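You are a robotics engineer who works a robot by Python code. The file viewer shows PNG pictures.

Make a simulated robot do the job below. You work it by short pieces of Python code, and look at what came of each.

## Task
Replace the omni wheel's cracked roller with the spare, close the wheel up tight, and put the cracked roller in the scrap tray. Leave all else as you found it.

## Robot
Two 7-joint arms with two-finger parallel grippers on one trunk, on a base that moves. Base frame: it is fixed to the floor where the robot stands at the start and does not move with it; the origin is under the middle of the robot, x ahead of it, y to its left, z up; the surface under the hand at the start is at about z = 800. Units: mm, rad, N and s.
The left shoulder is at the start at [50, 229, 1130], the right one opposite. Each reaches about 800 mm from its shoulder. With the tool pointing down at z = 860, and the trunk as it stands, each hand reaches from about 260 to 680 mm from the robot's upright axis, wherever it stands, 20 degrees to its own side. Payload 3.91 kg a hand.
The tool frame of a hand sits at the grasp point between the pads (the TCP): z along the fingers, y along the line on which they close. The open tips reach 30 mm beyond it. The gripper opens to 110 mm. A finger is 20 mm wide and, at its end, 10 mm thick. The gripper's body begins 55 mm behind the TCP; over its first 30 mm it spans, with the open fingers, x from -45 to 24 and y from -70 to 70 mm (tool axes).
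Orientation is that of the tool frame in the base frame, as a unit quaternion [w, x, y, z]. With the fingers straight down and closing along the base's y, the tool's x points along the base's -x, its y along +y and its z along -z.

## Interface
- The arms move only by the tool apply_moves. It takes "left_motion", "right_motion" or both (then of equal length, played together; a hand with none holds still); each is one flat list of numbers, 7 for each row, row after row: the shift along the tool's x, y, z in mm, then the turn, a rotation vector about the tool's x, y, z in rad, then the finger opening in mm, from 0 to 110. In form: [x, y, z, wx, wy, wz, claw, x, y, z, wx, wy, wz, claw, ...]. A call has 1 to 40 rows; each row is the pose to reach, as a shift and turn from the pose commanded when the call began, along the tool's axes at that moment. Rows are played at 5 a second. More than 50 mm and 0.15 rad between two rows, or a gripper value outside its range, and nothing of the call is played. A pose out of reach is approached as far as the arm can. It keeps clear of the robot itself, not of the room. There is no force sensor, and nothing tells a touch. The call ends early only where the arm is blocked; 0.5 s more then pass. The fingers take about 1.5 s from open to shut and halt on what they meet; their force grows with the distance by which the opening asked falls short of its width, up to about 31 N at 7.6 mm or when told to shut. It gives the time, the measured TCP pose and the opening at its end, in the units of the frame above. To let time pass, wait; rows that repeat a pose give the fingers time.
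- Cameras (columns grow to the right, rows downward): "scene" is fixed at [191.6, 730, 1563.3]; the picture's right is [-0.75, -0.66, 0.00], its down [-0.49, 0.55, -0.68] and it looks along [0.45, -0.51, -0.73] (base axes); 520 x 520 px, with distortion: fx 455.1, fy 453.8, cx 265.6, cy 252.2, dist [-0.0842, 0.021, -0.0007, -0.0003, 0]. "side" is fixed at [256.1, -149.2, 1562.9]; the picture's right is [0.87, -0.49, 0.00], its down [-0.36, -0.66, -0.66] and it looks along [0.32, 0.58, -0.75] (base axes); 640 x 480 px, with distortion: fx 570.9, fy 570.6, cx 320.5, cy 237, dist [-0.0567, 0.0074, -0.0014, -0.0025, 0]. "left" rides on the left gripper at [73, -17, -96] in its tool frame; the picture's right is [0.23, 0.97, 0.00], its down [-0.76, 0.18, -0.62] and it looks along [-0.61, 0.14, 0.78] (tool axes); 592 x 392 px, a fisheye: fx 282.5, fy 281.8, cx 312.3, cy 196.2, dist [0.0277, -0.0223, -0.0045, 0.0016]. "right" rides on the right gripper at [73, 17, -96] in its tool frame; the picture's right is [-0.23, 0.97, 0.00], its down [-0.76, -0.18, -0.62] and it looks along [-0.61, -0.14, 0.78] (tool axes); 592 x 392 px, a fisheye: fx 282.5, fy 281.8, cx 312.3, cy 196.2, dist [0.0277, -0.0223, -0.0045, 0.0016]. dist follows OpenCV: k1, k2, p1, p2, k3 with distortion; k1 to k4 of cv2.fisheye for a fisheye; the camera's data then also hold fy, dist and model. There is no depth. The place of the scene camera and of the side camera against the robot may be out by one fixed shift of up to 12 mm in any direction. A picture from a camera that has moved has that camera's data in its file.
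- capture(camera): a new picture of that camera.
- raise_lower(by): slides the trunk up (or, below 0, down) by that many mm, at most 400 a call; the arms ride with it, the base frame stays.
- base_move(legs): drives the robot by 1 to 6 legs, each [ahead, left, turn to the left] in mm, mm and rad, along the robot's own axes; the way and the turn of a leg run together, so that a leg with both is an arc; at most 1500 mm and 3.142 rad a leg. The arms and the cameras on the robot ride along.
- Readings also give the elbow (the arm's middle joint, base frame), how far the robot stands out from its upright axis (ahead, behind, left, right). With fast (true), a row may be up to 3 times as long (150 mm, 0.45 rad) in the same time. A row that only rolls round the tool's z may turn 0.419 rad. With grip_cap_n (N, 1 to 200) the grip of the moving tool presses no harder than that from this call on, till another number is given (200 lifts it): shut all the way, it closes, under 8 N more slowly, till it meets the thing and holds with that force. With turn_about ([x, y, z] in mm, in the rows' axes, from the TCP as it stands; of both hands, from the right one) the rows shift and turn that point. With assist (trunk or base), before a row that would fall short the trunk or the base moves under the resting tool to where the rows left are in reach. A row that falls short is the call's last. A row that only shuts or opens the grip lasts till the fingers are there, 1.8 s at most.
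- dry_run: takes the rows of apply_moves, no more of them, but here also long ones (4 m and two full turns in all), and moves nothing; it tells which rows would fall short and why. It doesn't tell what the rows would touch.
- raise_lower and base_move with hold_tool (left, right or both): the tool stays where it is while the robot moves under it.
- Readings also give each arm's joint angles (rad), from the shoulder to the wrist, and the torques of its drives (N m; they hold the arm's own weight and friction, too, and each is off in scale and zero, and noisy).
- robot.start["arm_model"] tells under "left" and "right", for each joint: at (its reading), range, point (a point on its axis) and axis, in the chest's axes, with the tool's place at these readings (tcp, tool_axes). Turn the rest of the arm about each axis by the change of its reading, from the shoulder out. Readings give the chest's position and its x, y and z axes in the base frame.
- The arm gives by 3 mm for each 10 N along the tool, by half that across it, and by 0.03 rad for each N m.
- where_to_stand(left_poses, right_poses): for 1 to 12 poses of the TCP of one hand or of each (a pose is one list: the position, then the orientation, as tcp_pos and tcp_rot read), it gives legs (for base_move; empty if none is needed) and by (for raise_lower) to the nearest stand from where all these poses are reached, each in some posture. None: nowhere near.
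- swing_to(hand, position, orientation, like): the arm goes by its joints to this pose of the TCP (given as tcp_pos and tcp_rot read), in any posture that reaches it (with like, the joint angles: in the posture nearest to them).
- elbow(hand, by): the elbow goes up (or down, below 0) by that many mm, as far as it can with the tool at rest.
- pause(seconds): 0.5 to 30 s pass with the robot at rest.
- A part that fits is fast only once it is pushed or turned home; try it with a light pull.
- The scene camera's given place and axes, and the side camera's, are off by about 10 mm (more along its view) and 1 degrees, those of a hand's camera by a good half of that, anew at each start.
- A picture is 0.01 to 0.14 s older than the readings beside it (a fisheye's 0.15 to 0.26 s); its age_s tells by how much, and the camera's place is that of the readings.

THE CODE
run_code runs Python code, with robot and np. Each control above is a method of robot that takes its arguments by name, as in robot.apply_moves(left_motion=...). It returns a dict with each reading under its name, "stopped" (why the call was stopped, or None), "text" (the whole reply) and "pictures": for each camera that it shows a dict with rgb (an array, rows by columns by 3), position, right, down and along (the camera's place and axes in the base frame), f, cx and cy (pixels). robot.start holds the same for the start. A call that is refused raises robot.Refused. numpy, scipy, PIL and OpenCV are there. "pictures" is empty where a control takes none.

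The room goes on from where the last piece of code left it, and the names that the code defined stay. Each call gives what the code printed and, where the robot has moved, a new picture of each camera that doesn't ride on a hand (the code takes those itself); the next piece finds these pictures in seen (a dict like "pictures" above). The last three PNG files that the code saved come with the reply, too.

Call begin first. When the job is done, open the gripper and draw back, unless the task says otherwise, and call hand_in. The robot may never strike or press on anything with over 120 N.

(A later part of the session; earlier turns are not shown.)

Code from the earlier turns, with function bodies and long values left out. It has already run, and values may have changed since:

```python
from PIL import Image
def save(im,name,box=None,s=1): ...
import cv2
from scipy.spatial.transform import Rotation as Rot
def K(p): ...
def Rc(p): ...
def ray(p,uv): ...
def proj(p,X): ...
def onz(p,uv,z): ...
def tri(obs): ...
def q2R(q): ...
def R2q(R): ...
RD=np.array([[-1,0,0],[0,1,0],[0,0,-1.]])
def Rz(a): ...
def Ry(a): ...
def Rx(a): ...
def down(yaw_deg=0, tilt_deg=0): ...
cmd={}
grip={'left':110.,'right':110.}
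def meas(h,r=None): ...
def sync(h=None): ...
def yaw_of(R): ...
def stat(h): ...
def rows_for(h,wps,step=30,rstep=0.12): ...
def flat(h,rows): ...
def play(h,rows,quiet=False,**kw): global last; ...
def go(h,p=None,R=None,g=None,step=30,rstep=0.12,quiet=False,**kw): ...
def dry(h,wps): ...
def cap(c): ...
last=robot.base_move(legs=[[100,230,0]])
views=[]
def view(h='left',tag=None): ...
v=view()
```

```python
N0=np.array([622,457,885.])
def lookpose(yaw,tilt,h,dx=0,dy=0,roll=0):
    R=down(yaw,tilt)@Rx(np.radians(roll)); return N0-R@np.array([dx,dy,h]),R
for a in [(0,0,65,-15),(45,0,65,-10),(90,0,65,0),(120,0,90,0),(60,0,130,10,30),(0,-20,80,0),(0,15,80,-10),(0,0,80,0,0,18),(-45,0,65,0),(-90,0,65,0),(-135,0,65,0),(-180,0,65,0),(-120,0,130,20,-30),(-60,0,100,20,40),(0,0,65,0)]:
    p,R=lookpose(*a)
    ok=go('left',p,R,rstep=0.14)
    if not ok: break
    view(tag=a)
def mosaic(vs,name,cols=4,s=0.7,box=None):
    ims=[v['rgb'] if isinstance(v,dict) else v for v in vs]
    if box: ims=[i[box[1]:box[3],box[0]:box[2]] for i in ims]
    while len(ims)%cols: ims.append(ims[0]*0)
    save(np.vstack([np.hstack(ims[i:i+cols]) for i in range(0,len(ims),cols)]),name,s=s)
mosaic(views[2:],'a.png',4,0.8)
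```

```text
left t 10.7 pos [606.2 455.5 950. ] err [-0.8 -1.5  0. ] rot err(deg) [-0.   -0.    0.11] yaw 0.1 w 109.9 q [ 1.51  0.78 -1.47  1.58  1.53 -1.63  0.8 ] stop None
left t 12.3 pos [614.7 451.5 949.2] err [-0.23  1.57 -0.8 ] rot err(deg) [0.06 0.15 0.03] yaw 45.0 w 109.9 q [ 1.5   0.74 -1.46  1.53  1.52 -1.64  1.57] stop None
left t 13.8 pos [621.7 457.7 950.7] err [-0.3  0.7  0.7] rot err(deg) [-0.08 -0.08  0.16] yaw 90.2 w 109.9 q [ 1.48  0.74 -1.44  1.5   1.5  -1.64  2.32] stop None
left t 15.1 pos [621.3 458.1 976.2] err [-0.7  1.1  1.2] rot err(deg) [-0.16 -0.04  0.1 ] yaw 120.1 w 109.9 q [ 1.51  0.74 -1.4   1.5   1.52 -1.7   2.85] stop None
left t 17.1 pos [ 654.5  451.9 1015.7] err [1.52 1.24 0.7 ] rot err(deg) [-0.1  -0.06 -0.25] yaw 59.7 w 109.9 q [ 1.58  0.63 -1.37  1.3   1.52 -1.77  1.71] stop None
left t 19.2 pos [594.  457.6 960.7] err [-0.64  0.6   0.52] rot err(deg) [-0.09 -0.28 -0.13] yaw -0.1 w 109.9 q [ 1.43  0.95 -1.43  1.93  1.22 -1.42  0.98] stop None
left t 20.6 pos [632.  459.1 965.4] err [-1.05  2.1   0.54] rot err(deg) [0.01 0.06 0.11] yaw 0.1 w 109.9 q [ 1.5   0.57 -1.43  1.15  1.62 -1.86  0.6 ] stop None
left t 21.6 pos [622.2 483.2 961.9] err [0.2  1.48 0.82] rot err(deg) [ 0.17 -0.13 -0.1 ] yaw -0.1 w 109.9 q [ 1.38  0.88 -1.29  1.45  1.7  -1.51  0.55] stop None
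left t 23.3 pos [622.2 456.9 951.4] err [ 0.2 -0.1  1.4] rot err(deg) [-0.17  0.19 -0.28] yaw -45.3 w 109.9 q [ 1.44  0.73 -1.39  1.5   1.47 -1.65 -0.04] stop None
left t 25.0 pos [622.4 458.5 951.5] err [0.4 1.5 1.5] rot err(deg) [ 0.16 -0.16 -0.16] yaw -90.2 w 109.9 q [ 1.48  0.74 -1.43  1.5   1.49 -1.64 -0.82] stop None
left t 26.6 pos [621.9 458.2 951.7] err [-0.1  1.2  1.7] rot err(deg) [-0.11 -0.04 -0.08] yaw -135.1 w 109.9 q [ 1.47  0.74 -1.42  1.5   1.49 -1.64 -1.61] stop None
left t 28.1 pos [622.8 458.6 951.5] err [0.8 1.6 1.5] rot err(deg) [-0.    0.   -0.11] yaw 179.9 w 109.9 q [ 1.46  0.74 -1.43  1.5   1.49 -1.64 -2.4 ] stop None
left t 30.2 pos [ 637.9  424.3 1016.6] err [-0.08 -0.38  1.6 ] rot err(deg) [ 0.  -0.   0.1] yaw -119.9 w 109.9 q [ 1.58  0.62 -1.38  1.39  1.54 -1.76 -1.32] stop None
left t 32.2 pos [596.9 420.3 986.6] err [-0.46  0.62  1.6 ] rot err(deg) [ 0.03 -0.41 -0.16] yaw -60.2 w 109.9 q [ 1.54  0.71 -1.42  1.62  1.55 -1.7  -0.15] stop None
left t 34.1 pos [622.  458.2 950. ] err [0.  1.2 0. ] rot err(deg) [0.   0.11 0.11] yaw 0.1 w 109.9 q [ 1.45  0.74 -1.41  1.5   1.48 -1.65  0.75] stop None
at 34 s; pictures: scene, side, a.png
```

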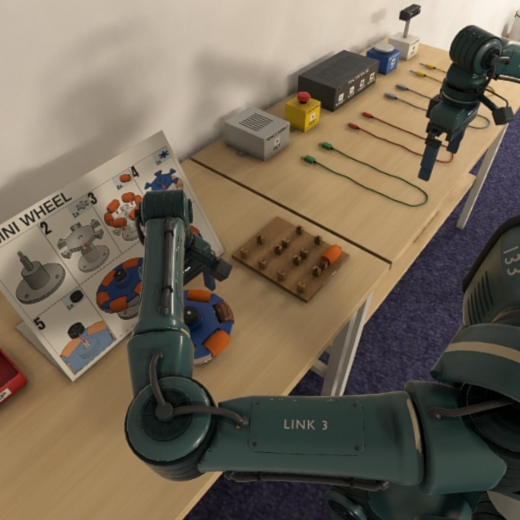

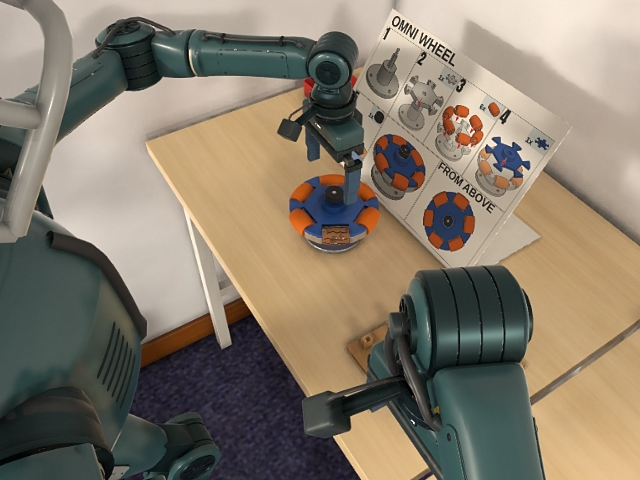

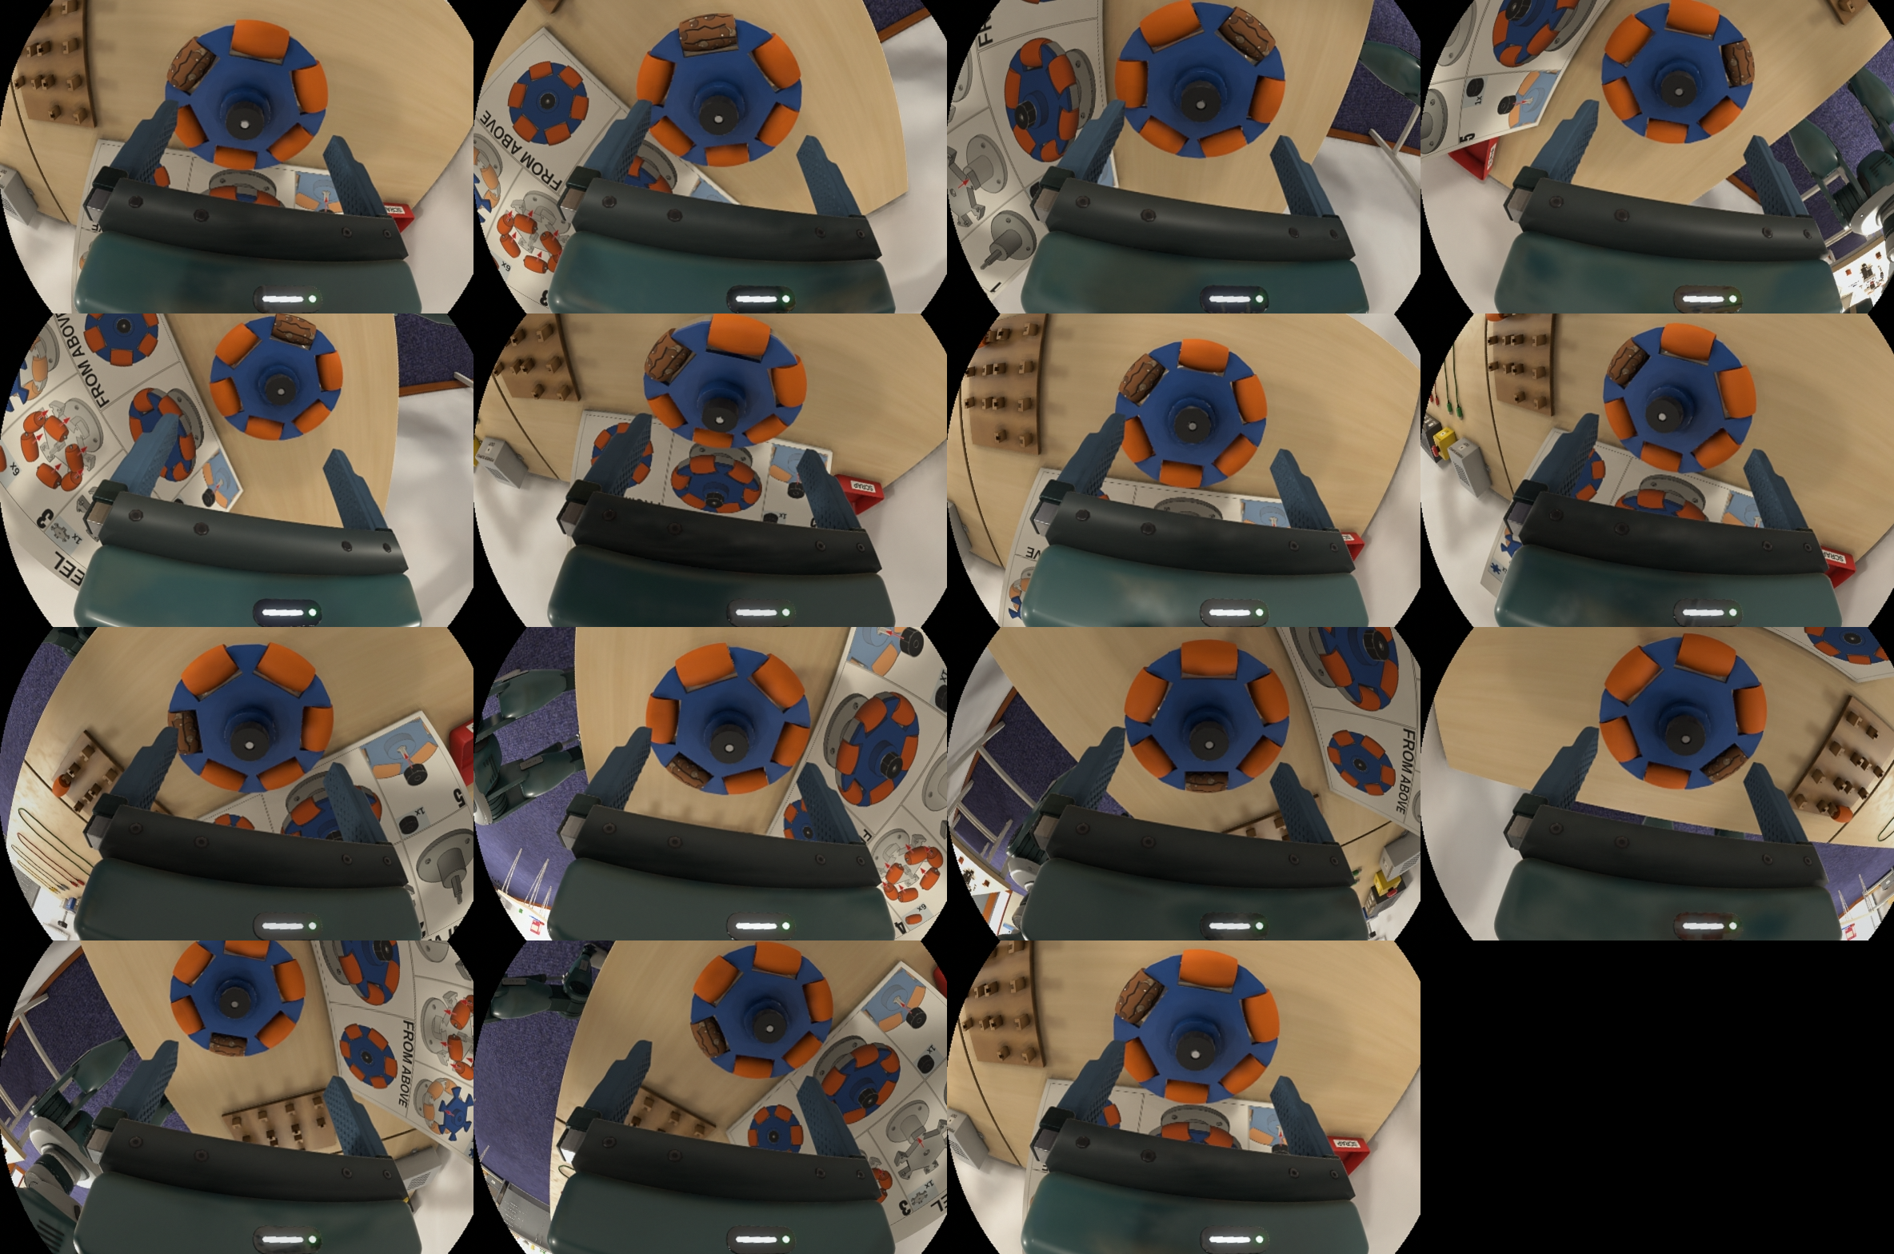

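```python
from scipy.optimize import least_squares
from scipy import ndimage as ndi
def finddot(v,guess,rad=14):
    g=v['rgb'].astype(float);u0,v0=int(guess[0]),int(guess[1])
    c=g[v0-rad:v0+rad+1,u0-rad:u0+rad+1].min(axis=2)
    cs=ndi.gaussian_filter(c,1.5);i,j=np.unravel_index(cs.argmax(),cs.shape)
    hi=cs.max();lo=np.median(c);m=c>(lo+0.6*(hi-lo));lab,n=ndi.label(m);mm=ndi.binary_dilation(lab==lab[i,j],iterations=1)
    w=np.clip((c-(lo+0.4*(hi-lo)))/(0.4*(hi-lo)),0,1)*mm
    cy,cx=ndi.center_of_mass(w);return np.array([cx+u0-rad,cy+v0-rad]),w.sum()
crops=[]
for v in views:
    g=proj(v,N0);d,a=finddot(v,g,16);v['dot']=d
    print(v['tag'],g,d,round(a,1))
    c=cv2.resize(v['rgb'][int(d[1])-30:int(d[1])+31,int(d[0])-30:int(d[0])+31],None,fx=4,fy=4,interpolation=cv2.INTER_CUBIC);crops.append(c)
mosaic(crops,'a.png',6,1)
def corr(v,x):
    w=dict(v);R=Rc(v);Rn=R@Rot.from_rotvec(x[3:6]).as_matrix()
    w['position']=v['position']+R@x[:3];w['right'],w['down'],w['along']=Rn.T;return w
def res(x):
    return np.r_[np.concatenate([proj(corr(v,x[:6]),x[6:9])-v['dot'] for v in views])/0.8,x[:3]/4,x[3:6]/0.008]
s=least_squares(res,np.r_[np.zeros(6),N0]);print(s.x[:3],np.degrees(s.x[3:6]),s.x[6:]);print(s.fun[:-6].reshape(-1,2).T*0.8)
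print(np.sqrt(np.diag(np.linalg.inv(s.jac.T@s.jac))))
```

```text
None [314.4  103.94] [311.13 117.39] 32.2
None [317.9  103.74] [315.54 117.67] 34.4
(0, 0, 65, -15) [307.57 147.1 ] [305.58 155.38] 60.7
(45, 0, 65, -10) [307.52 141.6 ] [305.95 148.47] 59.3
(90, 0, 65, 0) [313.83 127.73] [316.91 130.63] 63.1
(120, 0, 90, 0) [314.8 114.5] [322.79 114.34] 52.3
(60, 0, 130, 10, 30) [352.39  91.27] [350.95  97.28] 38.7
(0, -20, 80, 0) [313.14 118.06] [307.15 132.24] 35.3
(0, 15, 80, -10) [305.95 131.63] [306.37 140.61] 55.7
(0, 0, 80, 0, 0, 18) [309.22 115.1 ] [301.6 128.4] 48.0
(-45, 0, 65, 0) [312.4  127.69] [311.88 143.  ] 4.7
(-90, 0, 65, 0) [307.5  128.29] [311.14 138.68] 304.7
(-135, 0, 65, 0) [310.78 128.08] [325.38 143.68] 3.8
(-180, 0, 65, 0) [313.28 129.9 ] [328.29 139.86] 16.1
(-120, 0, 130, 20, -30) [280.22  64.97] [292.9   78.48] 27.9
(-60, 0, 100, 20, 40) [371.04  95.64] [370.19 109.14] 33.6
(0, 0, 65, 0) [310.1  126.65] [310.16 140.54] 34.9
[ -3.     1.78 -16.11] [ 0.23 -0.16  0.01] [624.59 452.25 893.73]
[[ 1.11 -0.69 -0.24  0.01  0.06 -1.26  0.05  2.62 -1.76  2.06  1.8   4.1  -2.02 -1.81 -2.47  0.9  -2.57]
 [-2.52 -0.58  2.28 -1.2  -0.16  3.09 -1.27  0.22 -0.77 -3.4   0.89  6.34 -2.12 -2.1   0.52  2.69 -1.98]]
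[1.12 1.26 1.91 0.01 0.01 0.01 0.16 0.16 1.14]
at 34 s; pictures: a.png
```

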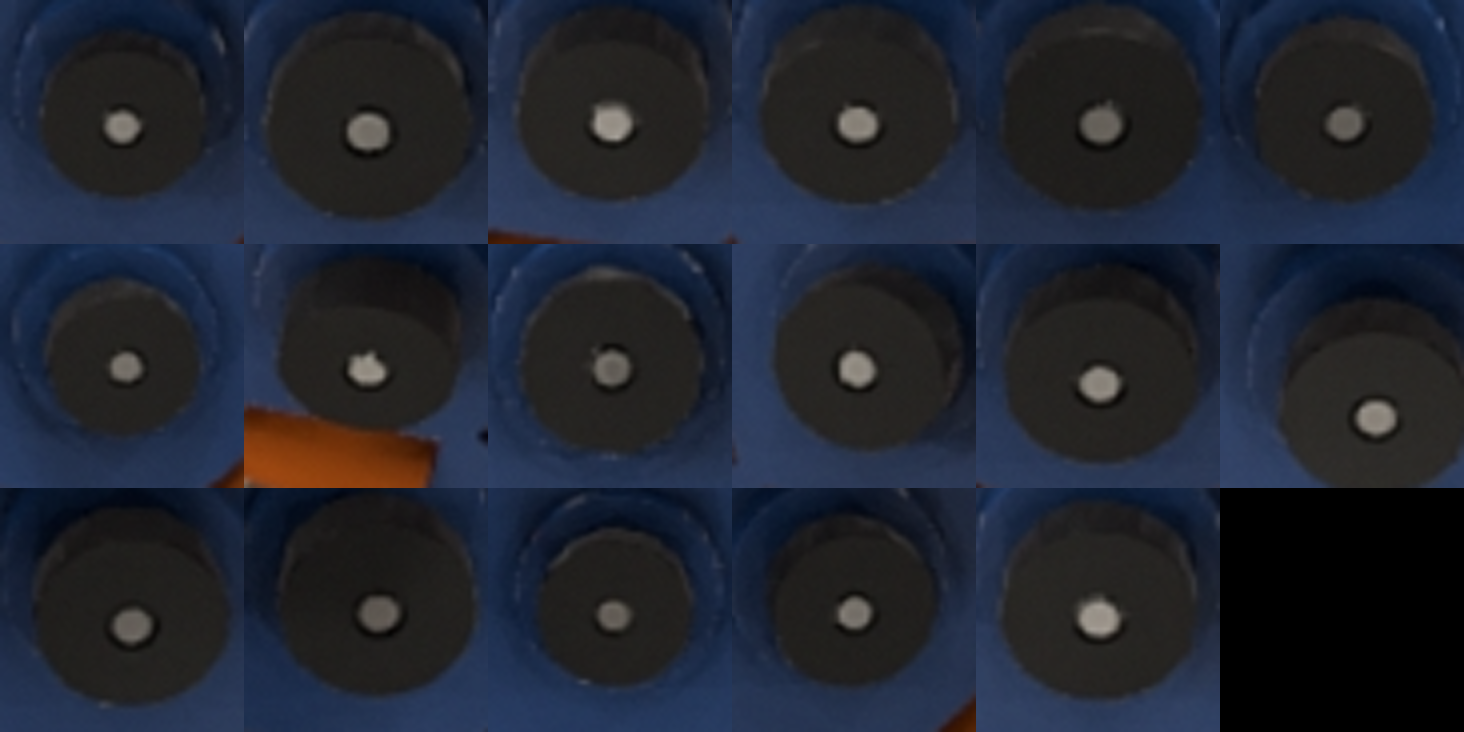

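```python
for v in views:
    d,a=finddot(v,v['dot'],13);d,a=finddot(v,np.round(d),11);v['dot']=d;print(d,round(a,1),end='; ')
s=least_squares(res,np.r_[np.zeros(6),N0]);print();print(s.x[:3],np.degrees(s.x[3:6]),s.x[6:]);print(s.fun[:-6].reshape(-1,2).T*0.8)
print(np.sqrt(np.diag(np.linalg.inv(s.jac.T@s.jac))))
# using commanded poses instead
v=views[-1];p,R=v['tcp'];
Ts=[(v['tcp'][1].T@(v['position']-v['tcp'][0]),Rot.from_matrix(v['tcp'][1].T@Rc(v))) for v in views]
print(np.array([t[0] for t in Ts]).T)
camp=np.mean([t[0] for t in Ts],0);camR=Rot.concatenate([t[1] for t in Ts]).mean().as_matrix();print(camp,camR.T)
def bycmd(v):
    w=dict(v);p,R=v['cmd'];w['position']=p+R@camp;w['right'],w['down'],w['along']=(R@camR).T;return w
def res2(x):
    return np.r_[np.concatenate([proj(corr(bycmd(v),x[:6]),x[6:9])-v['dot'] for v in views])/0.8,x[:3]/4,x[3:6]/0.008]
s2=least_squares(res2,np.r_[np.zeros(6),N0]);print();print(s2.x[:3],np.degrees(s2.x[3:6]),s2.x[6:]);print(s2.fun[:-6].reshape(-1,2).T*0.8)
```

```text
[311.12 118.21] 44.3; [315.6  119.51] 69.2; [305.58 155.38] 60.5; [305.95 148.47] 59.3; [316.91 130.63] 63.1; [322.79 114.34] 52.3; [350.95  97.28] 38.7; [307.3  132.93] 45.4; [306.37 140.61] 55.5; [301.65 128.71] 53.0; [311.47 147.53] 57.2; [319.61 151.01] 55.5; [327.57 147.02] 53.7; [331.39 139.94] 57.1; [292.98  79.37] 39.6; [370.16 109.92] 44.8; [310.23 142.13] 62.5; 
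[ -5.33  -1.21 -15.53] [-0.32  0.05  0.64] [625.19 450.9  894.26]
[[ 0.35 -1.18 -0.42  0.08  1.61  0.92 -0.06  1.97 -2.15  1.29  2.92 -2.   -0.34 -0.65 -0.99  1.68 -2.95]
 [-2.12 -0.22  4.55 -0.32 -0.36  2.49 -2.39  1.44  1.07 -2.15 -0.17 -2.3  -2.59 -0.83  1.4   4.06 -1.27]]
[1.12 1.26 1.88 0.01 0.01 0.01 0.16 0.16 1.14]
[[ 73.39  72.93  71.43  73.65  72.99  73.92  72.83  71.42  71.86  71.5   72.5   72.43  71.75  73.07  72.99  71.79  72.03]
 [-16.9  -16.25 -15.76 -17.81 -18.33 -18.73 -17.59 -17.44 -16.98 -15.96 -17.33 -15.03 -15.34 -16.15 -16.71 -16.93 -16.56]
 [-97.61 -97.85 -97.6  -97.47 -96.37 -94.81 -96.9  -94.81 -96.44 -97.88 -96.2  -96.84 -95.38 -96.   -97.6  -96.24 -97.26]]
[ 72.5  -16.81 -96.66] [[ 0.23  0.97 -0.  ]
 [-0.76  0.18 -0.62]
 [-0.61  0.14  0.78]]

[ -3.99  -1.87 -16.19] [-0.71 -0.25  0.31] [624.39 450.52 895.8 ]
[[-1.21 -0.85 -1.83  1.31  0.89 -0.61 -0.75  0.36  0.18  2.88  1.1   0.71 -0.2  -1.67 -0.75  2.01 -1.74]
 [-4.58 -2.98  5.06 -0.86  0.06  1.72 -1.64  1.8  -0.39  0.13 -0.02 -1.69 -1.16 -0.94  2.19  4.58 -0.74]]
at 34 s; pictures: none, as the robot has not moved
```

```python
last=robot.pause(seconds=1.0);v=cap('left');print(finddot(v,views[-1]['dot'],11),views[-1]['dot'],v['position'],views[-1]['position'],v['age_s']);stat('left')
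def toolcam(x=np.zeros(6)):
    w=dict(views[-1]);w['position']=camp;w['right'],w['down'],w['along']=camR.T;return corr(w,x)
def overlay(v,pts_list,name,box=None,s=4,cols=[(255,0,0),(0,255,0),(255,255,0),(0,255,255),(255,0,255)],lines=False):
    box=box or (0,0,v['rgb'].shape[1],v['rgb'].shape[0])
    im=cv2.resize(np.ascontiguousarray(v['rgb'][box[1]:box[3],box[0]:box[2]]).astype(np.uint8),None,fx=s,fy=s,interpolation=cv2.INTER_CUBIC)
    for k,pts in enumerate(pts_list):
        q=((np.array(pts).reshape(-1,2)-box[:2]+0.5)*s-0.5)
        if lines: cv2.polylines(im,[np.round(q*16).astype(np.int32)],False,cols[k%len(cols)],1,cv2.LINE_AA,4)
        else:
            for a in q: cv2.circle(im,(int(round(a[0])),int(round(a[1]))),2,cols[k%len(cols)],-1)
    if name: Image.fromarray(im).save(name)
    return im
F=[[x,y,30] for x in(-10,10) for y in(-65,-55,55,65)]
overlay(v,[proj(toolcam(),F),proj(toolcam(s.x[:6]),F)],'a.png',(140,100,500,290),4)
```

```text
(array([307.98, 142.03]), np.float64(61.809466502594425)) [310.23 142.13] [ 549.8  440.5 1047.4] [ 550.2  441.5 1047.4] 0.217
left t 35.1 pos [621.8 458.2 950.1] err [-0.2  1.2  0.1] rot err(deg) [ 0.    0.11 -0.11] yaw -0.1 w 109.9 q [ 1.45  0.74 -1.41  1.5   1.48 -1.65  0.74] stop None
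at 35 s; pictures: scene, side, a.png
```

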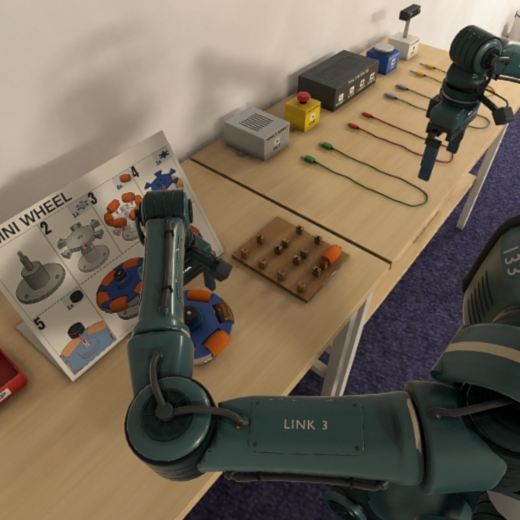

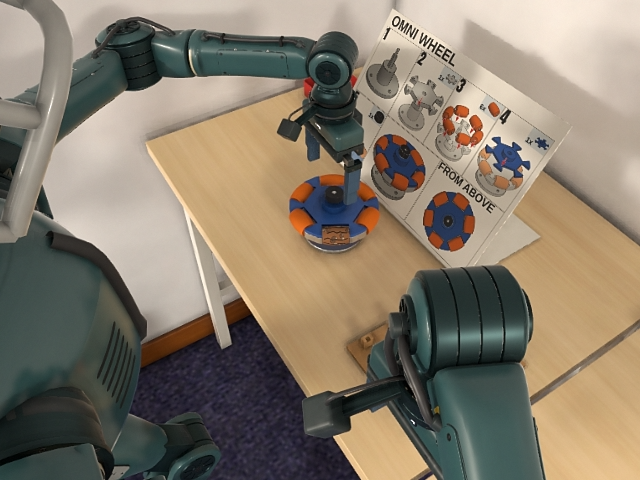

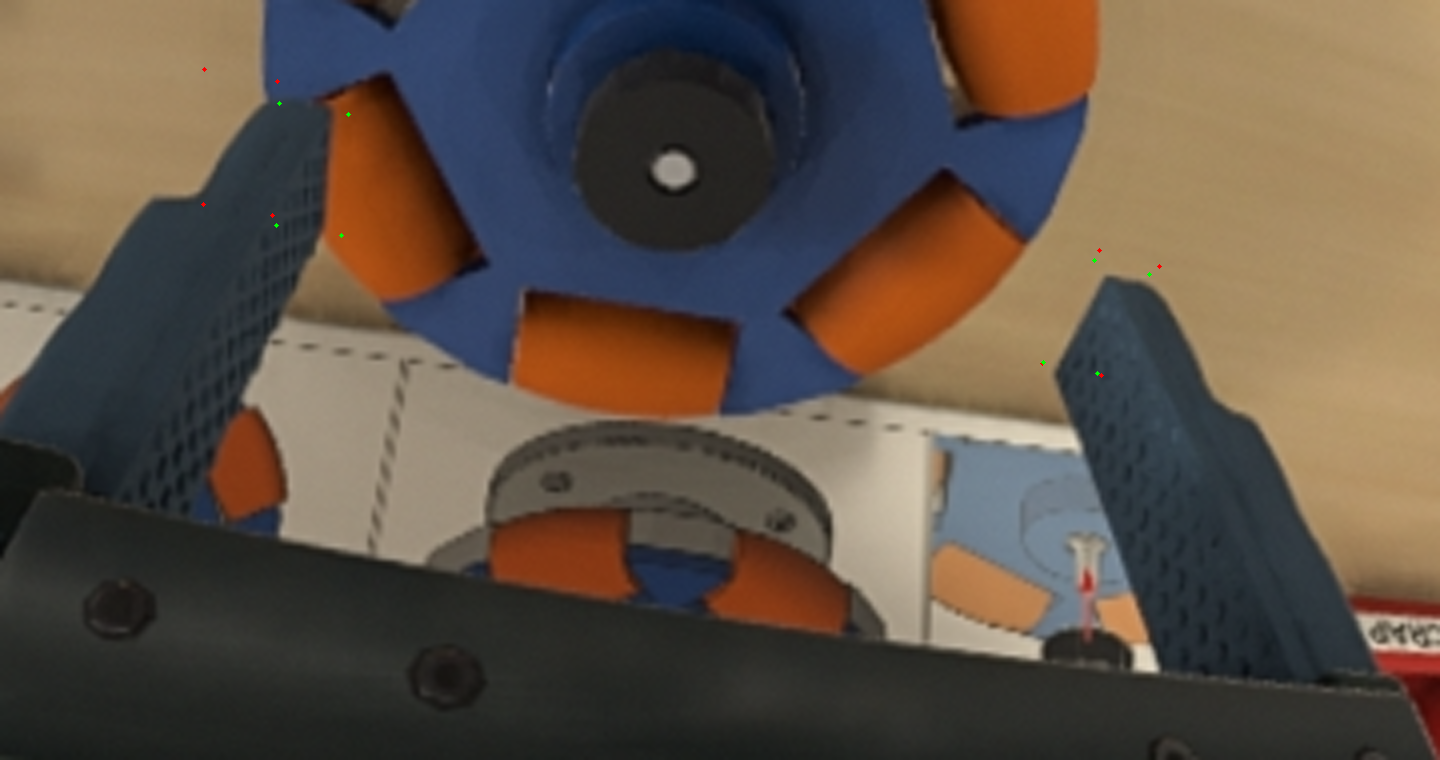

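```python
def view(h='left',tag=None,wait=0.7):
    global last
    if wait: last=robot.pause(seconds=wait)
    p=cap(h);p['tcp']=meas(h);p['cmd']=cmd[h];p['hand']=h;p['tag']=tag;p['w']=last[h+'_gripper_width'];views.append(p);return p
views.clear()
N0=np.array([625,451,890.])
for a in [(0,0,55,0),(0,0,140,10),(0,-25,70,0),(0,20,70,-10),(0,0,70,0,0,22),(0,0,75,0,0,-22),(45,0,55,0),(90,0,55,0),(120,0,80,0),(70,0,130,0,50),(70,-20,70,0,-20),(-45,0,55,0),(-90,0,55,0),(-135,0,55,0),(-180,0,55,0),(-150,-15,80,0,0),(-100,0,130,20,-45),(-60,-20,80,20,30),(-30,10,100,30,-20)]:
    p,R=lookpose(*a)
    ok=go('left',p,R,rstep=0.14,quiet=True)
    if not ok: break
    v=view(tag=a)
    g=proj(corr(v,s.x[:6]),s.x[6:]);d,ar=finddot(v,g,14);d,ar=finddot(v,np.round(d),11);v['dot']=d;print(a,g,d,round(ar),v['tcp'][0]-v['cmd'][0])
s=least_squares(res,np.r_[np.zeros(6),N0]);print();print(s.x[:3],np.degrees(s.x[3:6]),s.x[6:]);print(s.fun[:-6].reshape(-1,2).T*0.8)
s2=least_squares(res2,np.r_[np.zeros(6),N0]);print();print(s2.x[:3],np.degrees(s2.x[3:6]),s2.x[6:]);print(s2.fun[:-6].reshape(-1,2).T*0.8)
mosaic(views,'a.png',4,0.8)
```

```text
(0, 0, 55, 0) [319.46 143.69] [319.31 143.16] 64 [-0.1 -0.2  0.5]
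(0, 0, 140, 10) [319.84  86.8 ] [319.28  85.58] 36 [2.2 2.1 2.3]
(0, -25, 70, 0) [317.32 131.13] [316.76 133.55] 45 [2.68 1.7  0.06]
(0, 20, 70, -10) [315.19 142.4 ] [314.38 142.69] 58 [-1.04  1.6   2.3 ]
(0, 0, 70, 0, 0, 22) [318.26 132.13] [316.6  131.76] 55 [-1.   -0.02  1.2 ]
(0, 0, 75, 0, 0, -22) [319.49 128.55] [320.52 129.29] 51 [-0.1   1.6   1.36]
(45, 0, 55, 0) [320.39 139.72] [319.27 141.7 ] 66 [1.4 1.8 2. ]
(90, 0, 55, 0) [320.26 142.97] [320.82 143.6 ] 63 [0.5 0.6 0.9]
(120, 0, 80, 0) [319.95 124.24] [320.72 125.41] 56 [-0.8  0.7  0.5]
(70, 0, 130, 0, 50) [372.62 116.58] [373.37 115.88] 33 [-0.28 -1.6   1.9 ]
(70, -20, 70, 0, -20) [287.93 126.44] [286.43 127.15] 49 [-1.72  1.26  1.02]
(-45, 0, 55, 0) [318.57 142.07] [318.79 143.46] 62 [-0.3  0.7  1.9]
(-90, 0, 55, 0) [318.71 141.31] [319.17 144.46] 62 [-0.8 -0.2  0.4]
(-135, 0, 55, 0) [320.74 143.69] [320.92 145.24] 62 [-0.9  0.7 -1.2]
(-180, 0, 55, 0) [319.9  143.04] [320.17 144.55] 62 [-0.5  0.4 -1. ]
(-150, -15, 80, 0, 0) [318.42 128.35] [317.87 129.54] 40 [0.87 0.25 1.83]
(-100, 0, 130, 20, -45) [268.47  72.54] [268.83  69.78] 39 [0.76 0.71 2.  ]
(-60, -20, 80, 20, 30) [365.04 110.37] [366.37 112.54] 43 [-0.94  1.08  3.08]
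(-30, 10, 100, 30, -20) [299.91  74.86] [299.64  71.96] 55 [-1.12  1.33  0.83]

[-5.59 -2.14 -9.27] [-0.4   0.36 -0.09] [625.25 450.6  896.82]
[[-0.37  0.77 -0.32  0.37 -0.18  0.05  0.87 -0.49 -0.36  1.06 -0.23 -0.62 -0.51  0.19  0.24  0.75 -1.38  0.31  0.04]
 [ 1.88  0.1  -0.54 -0.42  0.55  0.04 -1.13  0.25 -1.19  1.1   0.07  0.16 -1.48  0.14 -0.17  0.26  0.74 -0.46  0.43]]

[-5.01 -2.07 -7.39] [-0.02  0.15 -0.1 ] [624.69 450.18 893.86]
[[-0.91 -0.09  0.56  0.41 -0.73 -0.52  0.06 -0.4  -0.83  0.35  2.34 -0.62 -0.41 -1.07  0.61  1.05 -0.6   1.12 -0.24]
 [-0.28  1.74  0.73  0.7  -0.36  0.21  0.64 -1.06  0.68 -0.86  0.24  0.38  0.19 -0.4  -0.25 -0.84 -0.09 -0.01 -1.33]]
at 78 s; pictures: scene, side, a.png
```

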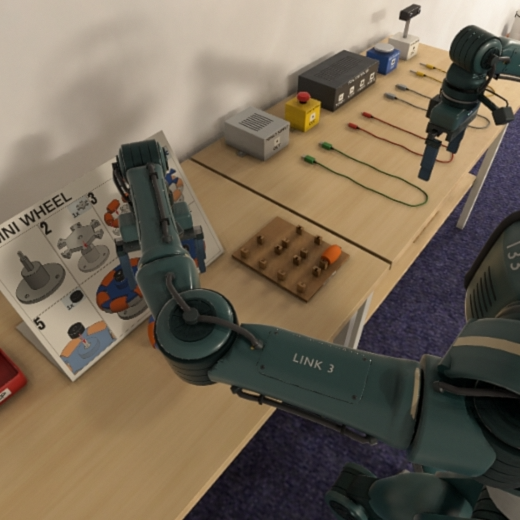

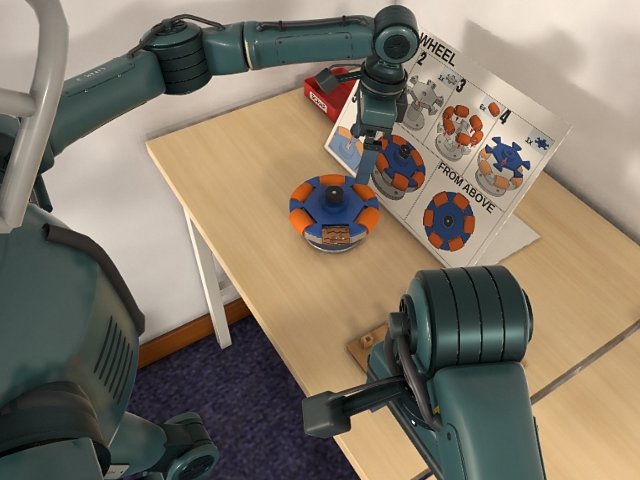

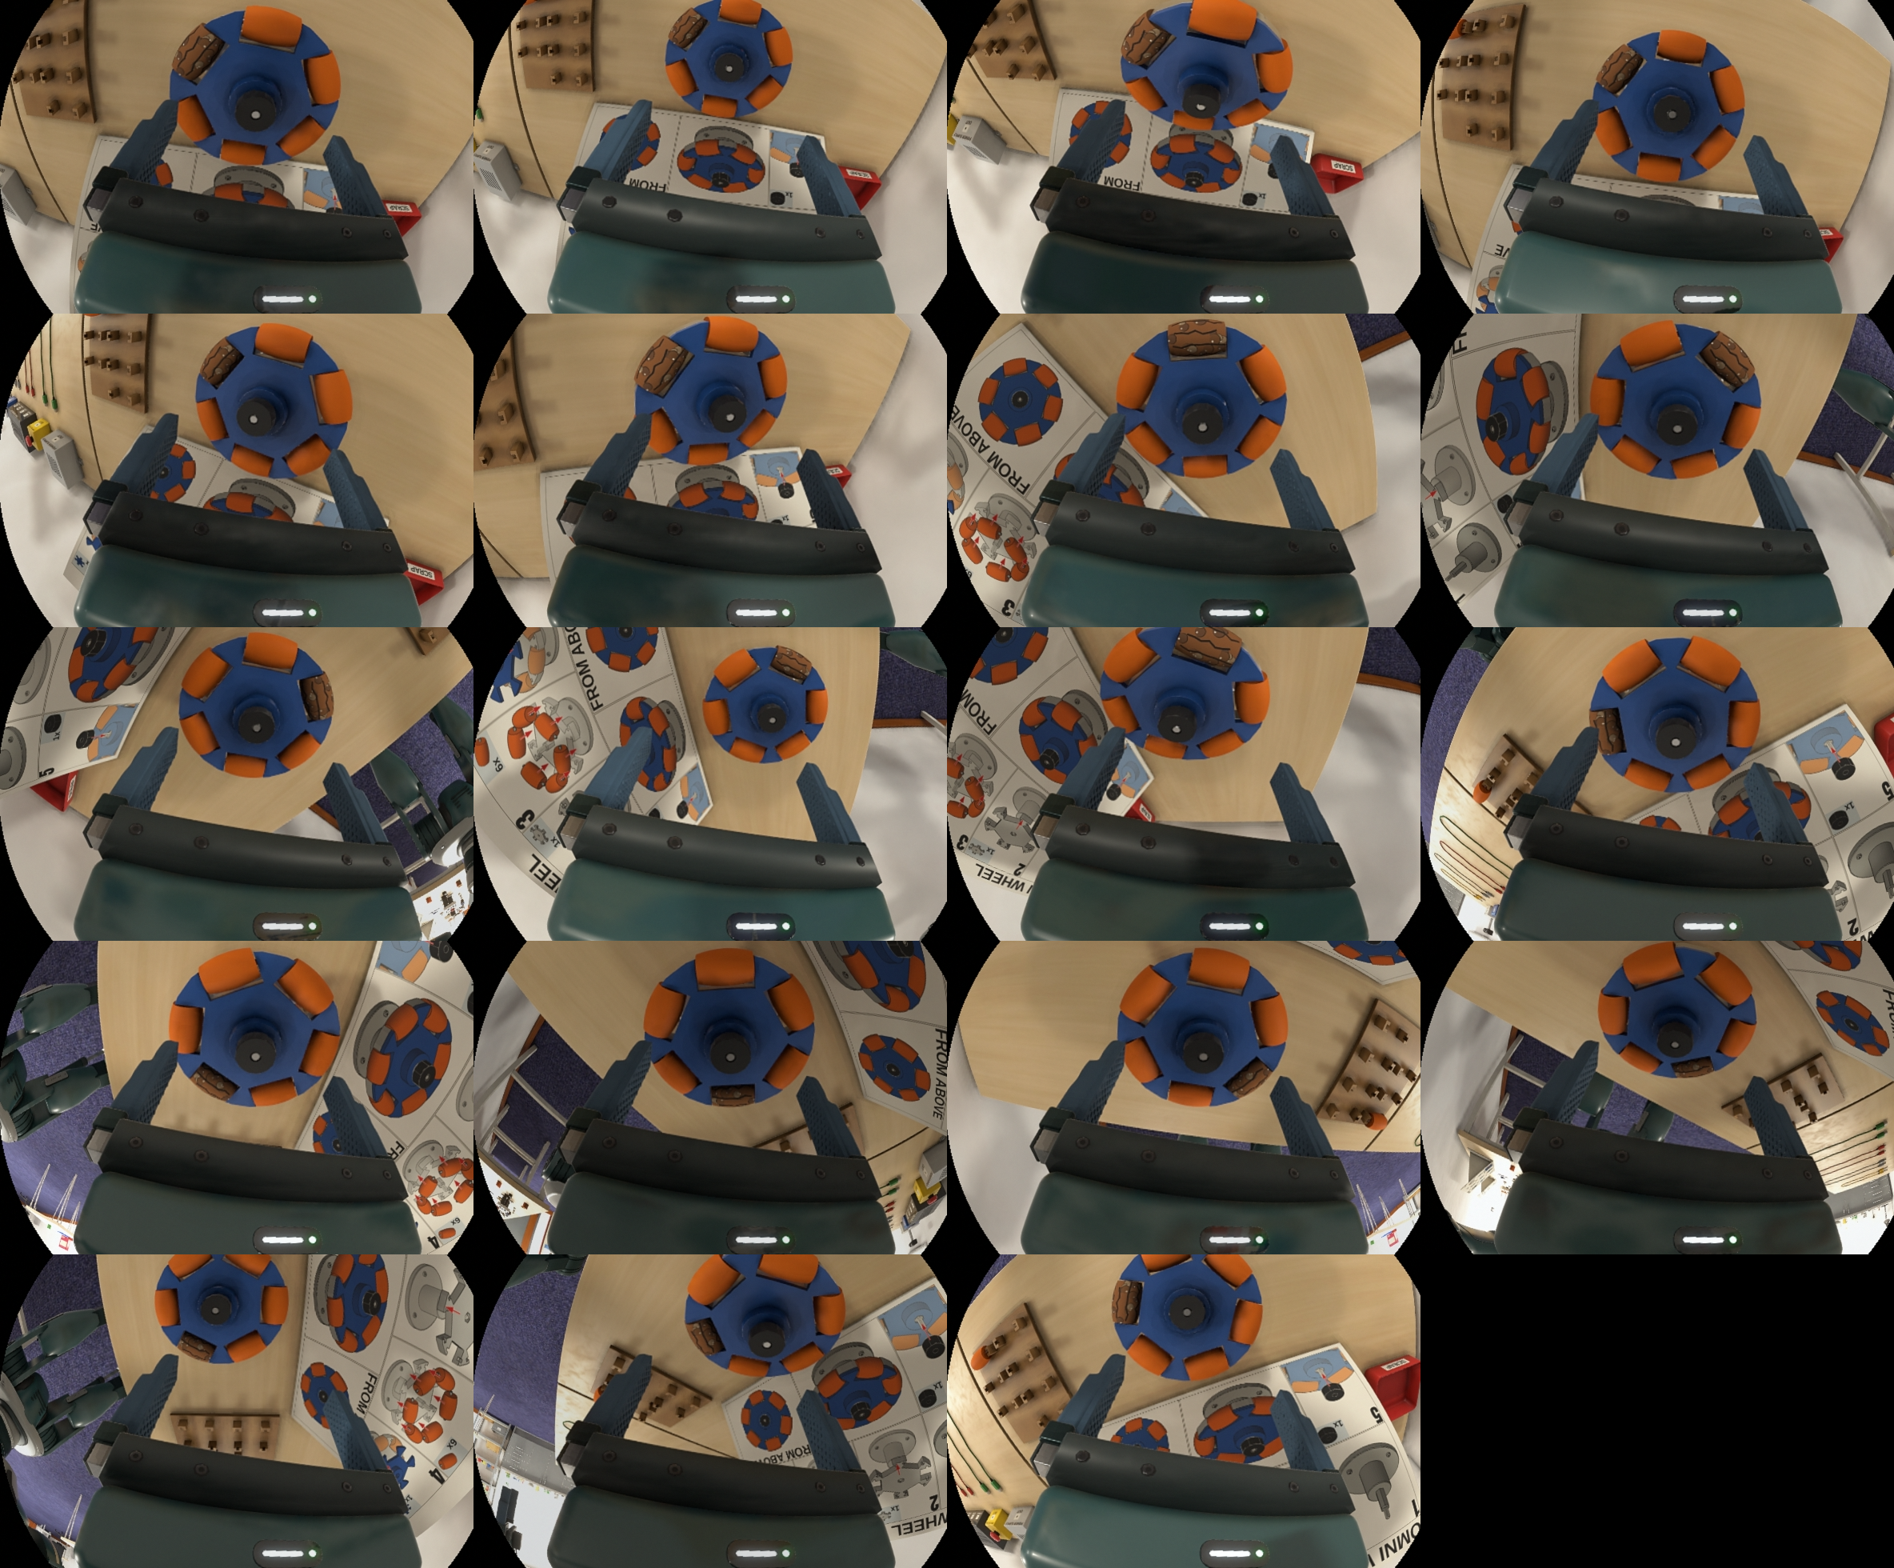

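```python
import time
from scipy.sparse import lil_matrix
calv=list(views)
stack=np.array([v['rgb'] for v in calv]).astype(float)
gm=np.zeros((392,592),np.uint8)+255
cv2.fillPoly(gm,[np.array([(85,392),(92,260),(110,205),(165,145),(200,118),(228,120),(226,165),(195,225),(420,258),(398,190),(415,162),(432,166),(462,205),(498,268),(540,392)])],0)
yy,xx=np.mgrid[:392,:592];gm[np.hypot(xx-312,yy-196)>295]=0
sift=cv2.SIFT_create(nfeatures=1500,contrastThreshold=0.02)
def feats(v):
    g=cv2.cvtColor(v['rgb'].astype(np.uint8),cv2.COLOR_RGB2GRAY)
    g=cv2.resize(g,None,fx=2,fy=2,interpolation=cv2.INTER_CUBIC)
    k,d=sift.detectAndCompute(g,cv2.resize(gm,None,fx=2,fy=2,interpolation=cv2.INTER_NEAREST))
    return (np.array([a.pt for a in k])-0.25+0.5)/2-0.5,d
FE=[feats(v) for v in calv];CV=[corr(v,s.x[:6]) for v in calv];RY=[ray(c,f[0]) for c,f in zip(CV,FE)]
par={}
def find(a):
    while par.setdefault(a,a)!=a: a=par[a]
    return a
bf=cv2.BFMatcher()
for i in range(len(calv)):
    for j in range(i+1,len(calv)):
        b=CV[j]['position']-CV[i]['position']
        for m,n in bf.knnMatch(FE[i][1],FE[j][1],k=2):
            if m.distance<0.72*n.distance:
                d1,d2=RY[i][m.queryIdx],RY[j][m.trainIdx];nn=np.cross(b,d1);nn/=np.linalg.norm(nn)
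                if abs(nn@d2)<0.015: par[find((i,m.queryIdx))]=find((j,m.trainIdx))
tr={}
for a in list(par): tr.setdefault(find(a),[]).append(a)
tracks=[];X0=[]
for t in tr.values():
    if len(t)<3 or len(set(a[0] for a in t))<len(t): continue
    X,e=tri([(CV[i],FE[i][0][k]) for i,k in t])
    if np.abs(e).max()<4 and np.linalg.norm(X-N0)<700: tracks.append([(i,FE[i][0][k]) for i,k in t]);X0.append(X)
tracks.append([(i,v['dot']) for i,v in enumerate(calv)]);X0.append(s.x[6:])
print(len(tracks),sum(map(len,tracks)))
nv=len(calv);obs=[[(k,uv) for k,t in enumerate(tracks) for i2,uv in t if i2==i] for i in range(nv)];print([len(o) for o in obs])
OI=[np.array([o[0] for o in ob]) for ob in obs];OU=[np.array([o[1] for o in ob]) for ob in obs]
def camat(p,R,x,base=None):
    w=dict(base or calv[0]);w['position']=p+R@camp;w['right'],w['down'],w['along']=(R@camR).T;return corr(w,x)
def poseof(v):
    R=Rc(v)@camR.T;p2=v['position']-R@camp
    Rm=Rot.concatenate([Rot.from_matrix(R),Rot.from_matrix(v['tcp'][1])]).mean().as_matrix()
    return (v['tcp'][0]*0.6+p2*0.4),Rm
P0=[poseof(v) for v in calv]
def resb(x):
    he=x[:6];dv=x[6:6+6*nv].reshape(nv,6);X=x[6+6*nv:].reshape(-1,3);out=[]
    for i in range(nv):
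        c=camat(P0[i][0]+dv[i,:3],Rot.from_rotvec(dv[i,3:]).as_matrix()@P0[i][1],he)
        e=(proj(c,X[OI[i]]).reshape(-1,2)-OU[i]).ravel()/0.4
        out.append(np.sign(e)*np.sqrt(2*(np.sqrt(1+e*e)-1)))
    out.append((dv/np.array([.5,.5,.5,.002,.002,.002])).ravel());out.append(he/np.array([8,8,8,.01,.01,.01]))
    return np.concatenate(out)
x0=np.r_[s.x[:6],np.zeros(6*nv),np.ravel(X0)];m=len(resb(x0));Sp=lil_matrix((m,len(x0)),dtype=int);r0=0
for i in range(nv):
    for k in OI[i]:
        Sp[r0:r0+2,:6]=1;Sp[r0:r0+2,6+6*i:12+6*i]=1;Sp[r0:r0+2,6+6*nv+3*k:9+6*nv+3*k]=1;r0+=2
for k in range(6*nv): Sp[r0+k,6+k]=1
for k in range(6): Sp[r0+6*nv+k,k]=1
t0=time.time();sb=least_squares(resb,x0,jac_sparsity=Sp,x_scale='jac',max_nfev=60);print(time.time()-t0,sb.cost,sb.nfev)
HE=sb.x[:6];print(HE[:3],np.degrees(HE[3:]),sb.x[-3:]);dv=sb.x[6:6+6*nv].reshape(nv,6);print(dv[:,:3].std(0),np.degrees(dv[:,3:].std(0)),np.median(abs(sb.fun[:r0]))*0.4)
CB=[camat(P0[i][0]+dv[i,:3],Rot.from_rotvec(dv[i,3:]).as_matrix()@P0[i][1],HE,calv[i]) for i in range(nv)]
print('true-cmd',np.mean([P0[i][0]+dv[i,:3]-calv[i]['cmd'][0] for i in range(nv)],0),np.std([P0[i][0]+dv[i,:3]-calv[i]['cmd'][0] for i in range(nv)],0))
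E=np.degrees([Rot.from_matrix(Rot.from_rotvec(dv[i,3:]).as_matrix()@P0[i][1]@calv[i]['cmd'][1].T).as_rotvec() for i in range(nv)]);print(E.mean(0),E.std(0))
overlay(calv[0],[proj(toolcam(HE),F)],'a.png',(140,100,500,290),4)
```

```text
549 2312
[120, 174, 149, 103, 121, 99, 184, 89, 90, 202, 173, 89, 164, 81, 42, 32, 149, 116, 135]
1.1873483657836914 1163.37814431871 26
[ -4.81  -1.35 -12.91] [-0.49  0.19 -0.51] [624.89 450.85 897.13]
[0.41 0.36 0.38] [0.06 0.05 0.05] 0.11793747716032499
true-cmd [0.22 0.65 1.23] [0.78 0.69 0.65]
[-0.04 -0.03 -0.01] [0.11 0.12 0.11]
at 78 s; pictures: a.png
```

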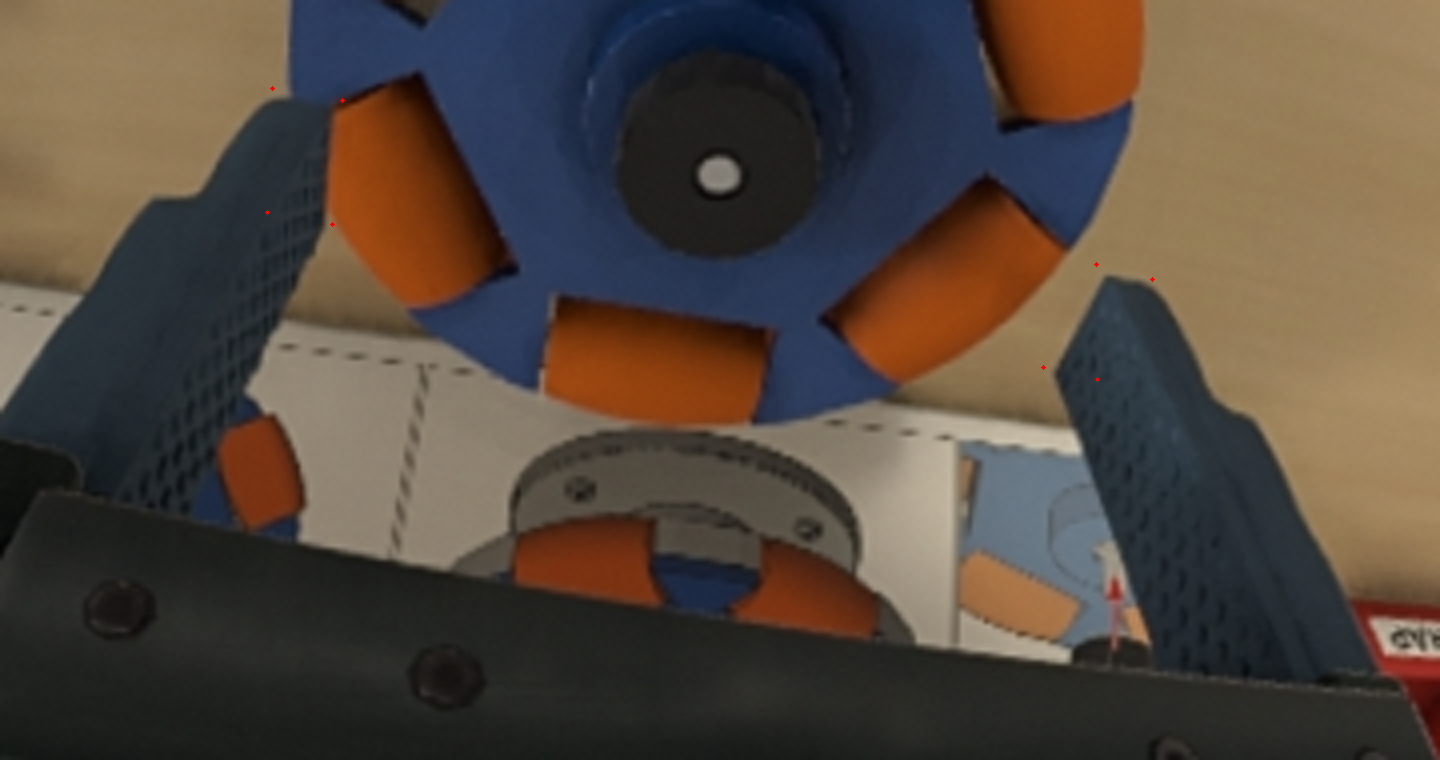

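```python
AX=sb.x[-3:].copy()
def cal(v):
    p,R=poseof(v);return camat(p,R,HE,v)
def circ(c,r,z,n=72): 
    a=np.linspace(0,2*np.pi,n+1);return np.c_[c[0]+r*np.cos(a),c[1]+r*np.sin(a),np.full(n+1,z)]
def ortho(c,cen,z,half,res=0.25,ang=0):
    # image: up = +x (rotated by ang), left = +y
    n=int(2*half/res);a=(np.arange(n)+0.5)*res-half;U,V=np.meshgrid(a,a)
    L=np.c_[-V.ravel(),-U.ravel(),np.zeros(n*n)]@Rz(np.radians(ang)).T+[cen[0],cen[1],z]
    uv=proj(c,L).astype(np.float32)
    return cv2.remap(c['rgb'].astype(np.uint8),uv[:,0].reshape(n,n),uv[:,1].reshape(n,n),cv2.INTER_CUBIC)
def gam(im,g=0.6): return (255*(im/255.)**g).astype(np.uint8)
ims=[]
for i in [2,4,5,10,15,17]:
    c=dict(CB[i]);c['rgb']=gam(c['rgb']);u=proj(c,AX-[0,0,15]).astype(int)
    ims.append(overlay(c,[proj(c,circ(AX,16,896)),proj(c,circ(AX,16,880)),proj(c,circ(AX,22,880)),proj(c,circ(AX,22,864))],None,(u[0]-50,u[1]-50,u[0]+50,u[1]+50),6,lines=True))
mosaic(ims,'a.png',3,1)
XS=sb.x[6+6*nv:].reshape(-1,3);near=np.hypot(*(XS[:,:2]-AX[:2]).T)<100
for X in sorted(XS[near].tolist(),key=lambda a:a[2]): print('r %.1f a %.0f z %.1f'%(np.hypot(X[0]-AX[0],X[1]-AX[1]),np.degrees(np.arctan2(X[1]-AX[1],X[0]-AX[0])),X[2]),end=' | ')
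```

```text
r 17.1 a 27 z 540.4 | r 53.9 a 159 z 847.7 | r 56.3 a 102 z 858.8 | r 67.3 a -157 z 859.0 | r 48.0 a -176 z 860.2 | r 75.7 a 21 z 863.7 | r 55.9 a -97 z 863.7 | r 78.1 a -137 z 863.8 | r 55.4 a -157 z 864.3 | r 56.0 a -154 z 865.0 | r 55.0 a 143 z 865.4 | r 64.0 a 106 z 866.1 | r 55.6 a -81 z 866.2 | r 53.9 a 42 z 866.7 | r 77.1 a -112 z 866.8 | r 52.9 a 146 z 866.9 | r 78.3 a -123 z 866.9 | r 75.8 a 82 z 867.2 | r 54.8 a -79 z 867.4 | r 77.6 a -118 z 867.4 | r 69.9 a 164 z 867.7 | r 75.8 a -16 z 867.7 | r 55.0 a 144 z 867.8 | r 52.8 a -154 z 867.9 | r 53.9 a 83 z 867.9 | r 69.1 a -117 z 867.9 | r 64.6 a 24 z 868.1 | r 76.2 a -118 z 868.1 | r 75.2 a -76 z 868.2 | r 53.9 a 162 z 868.2 | r 74.9 a -158 z 868.3 | r 54.6 a -96 z 868.3 | r 75.7 a -160 z 868.4 | r 76.4 a -109 z 868.5 | r 50.7 a -110 z 868.5 | r 52.0 a -120 z 868.7 | r 72.5 a -78 z 868.9 | r 61.5 a 48 z 869.3 | r 73.8 a -101 z 869.3 | r 53.6 a 25 z 869.3 | r 63.9 a 165 z 869.4 | r 46.4 a -116 z 869.5 | r 75.6 a -100 z 869.6 | r 56.0 a -88 z 869.7 | r 55.6 a 38 z 869.8 | r 69.3 a -137 z 870.0 | r 78.4 a -77 z 870.1 | r 58.3 a -134 z 870.1 | r 73.8 a -98 z 870.2 | r 74.6 a -109 z 870.3 | r 61.3 a 49 z 870.6 | r 67.8 a -98 z 870.8 | r 66.0 a -138 z 870.8 | r 74.6 a -109 z 870.8 | r 72.0 a -104 z 870.9 | r 62.5 a -136 z 870.9 | r 74.3 a 164 z 871.0 | r 55.0 a -124 z 871.0 | r 72.4 a -99 z 871.0 | r 71.3 a -108 z 871.1 | r 71.3 a -108 z 871.1 | r 62.2 a 84 z 871.2 | r 72.3 a 23 z 871.3 | r 70.3 a -105 z 871.4 | r 68.9 a -137 z 871.4 | r 66.8 a -100 z 871.5 | r 64.5 a -99 z 871.5 | r 68.5 a -99 z 871.5 | r 71.7 a -107 z 871.5 | r 65.7 a -135 z 871.5 | r 70.3 a -98 z 871.7 | r 72.0 a -36 z 871.7 | r 69.2 a -133 z 871.7 | r 65.6 a -135 z 871.7 | r 71.9 a -129 z 871.8 | r 55.8 a -112 z 871.8 | r 58.7 a -107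 z 872.0 | r 68.4 a -132 z 872.0 | r 57.0 a -112 z 872.1 | r 56.9 a -110 z 872.1 | r 61.8 a -133 z 872.1 | r 64.1 a -134 z 872.2 | r 72.3 a -128 z 872.4 | r 70.4 a -128 z 872.4 | r 58.7 a -108 z 872.4 | r 59.8 a -106 z 872.5 | r 66.8 a -134 z 872.5 | r 67.3 a -132 z 872.5 | r 58.0 a -121 z 872.6 | r 69.6 a -130 z 872.6 | r 71.2 a -116 z 872.8 | r 68.5 a -111 z 872.9 | r 65.6 a -133 z 872.9 | r 65.9 a -107 z 872.9 | r 61.0 a -128 z 872.9 | r 70.2 a -126 z 872.9 | r 58.9 a -113 z 873.0 | r 59.1 a -126 z 873.0 | r 58.9 a -113 z 873.1 | r 64.5 a -74 z 873.3 | r 69.9 a -112 z 873.3 | r 69.9 a -112 z 873.3 | r 60.5 a -110 z 873.5 | r 68.2 a -125 z 873.6 | r 63.2 a -128 z 873.6 | r 73.2 a -17 z 873.6 | r 60.9 a -113 z 873.7 | r 60.2 a -116 z 873.8 | r 60.2 a -116 z 873.8 | r 69.0 a -109 z 873.9 | r 61.9 a -115 z 874.1 | r 65.7 a -117 z 874.2 | r 62.3 a -71 z 877.8 | r 0.0 a 0 z 897.1 |
at 78 s; pictures: a.png
```

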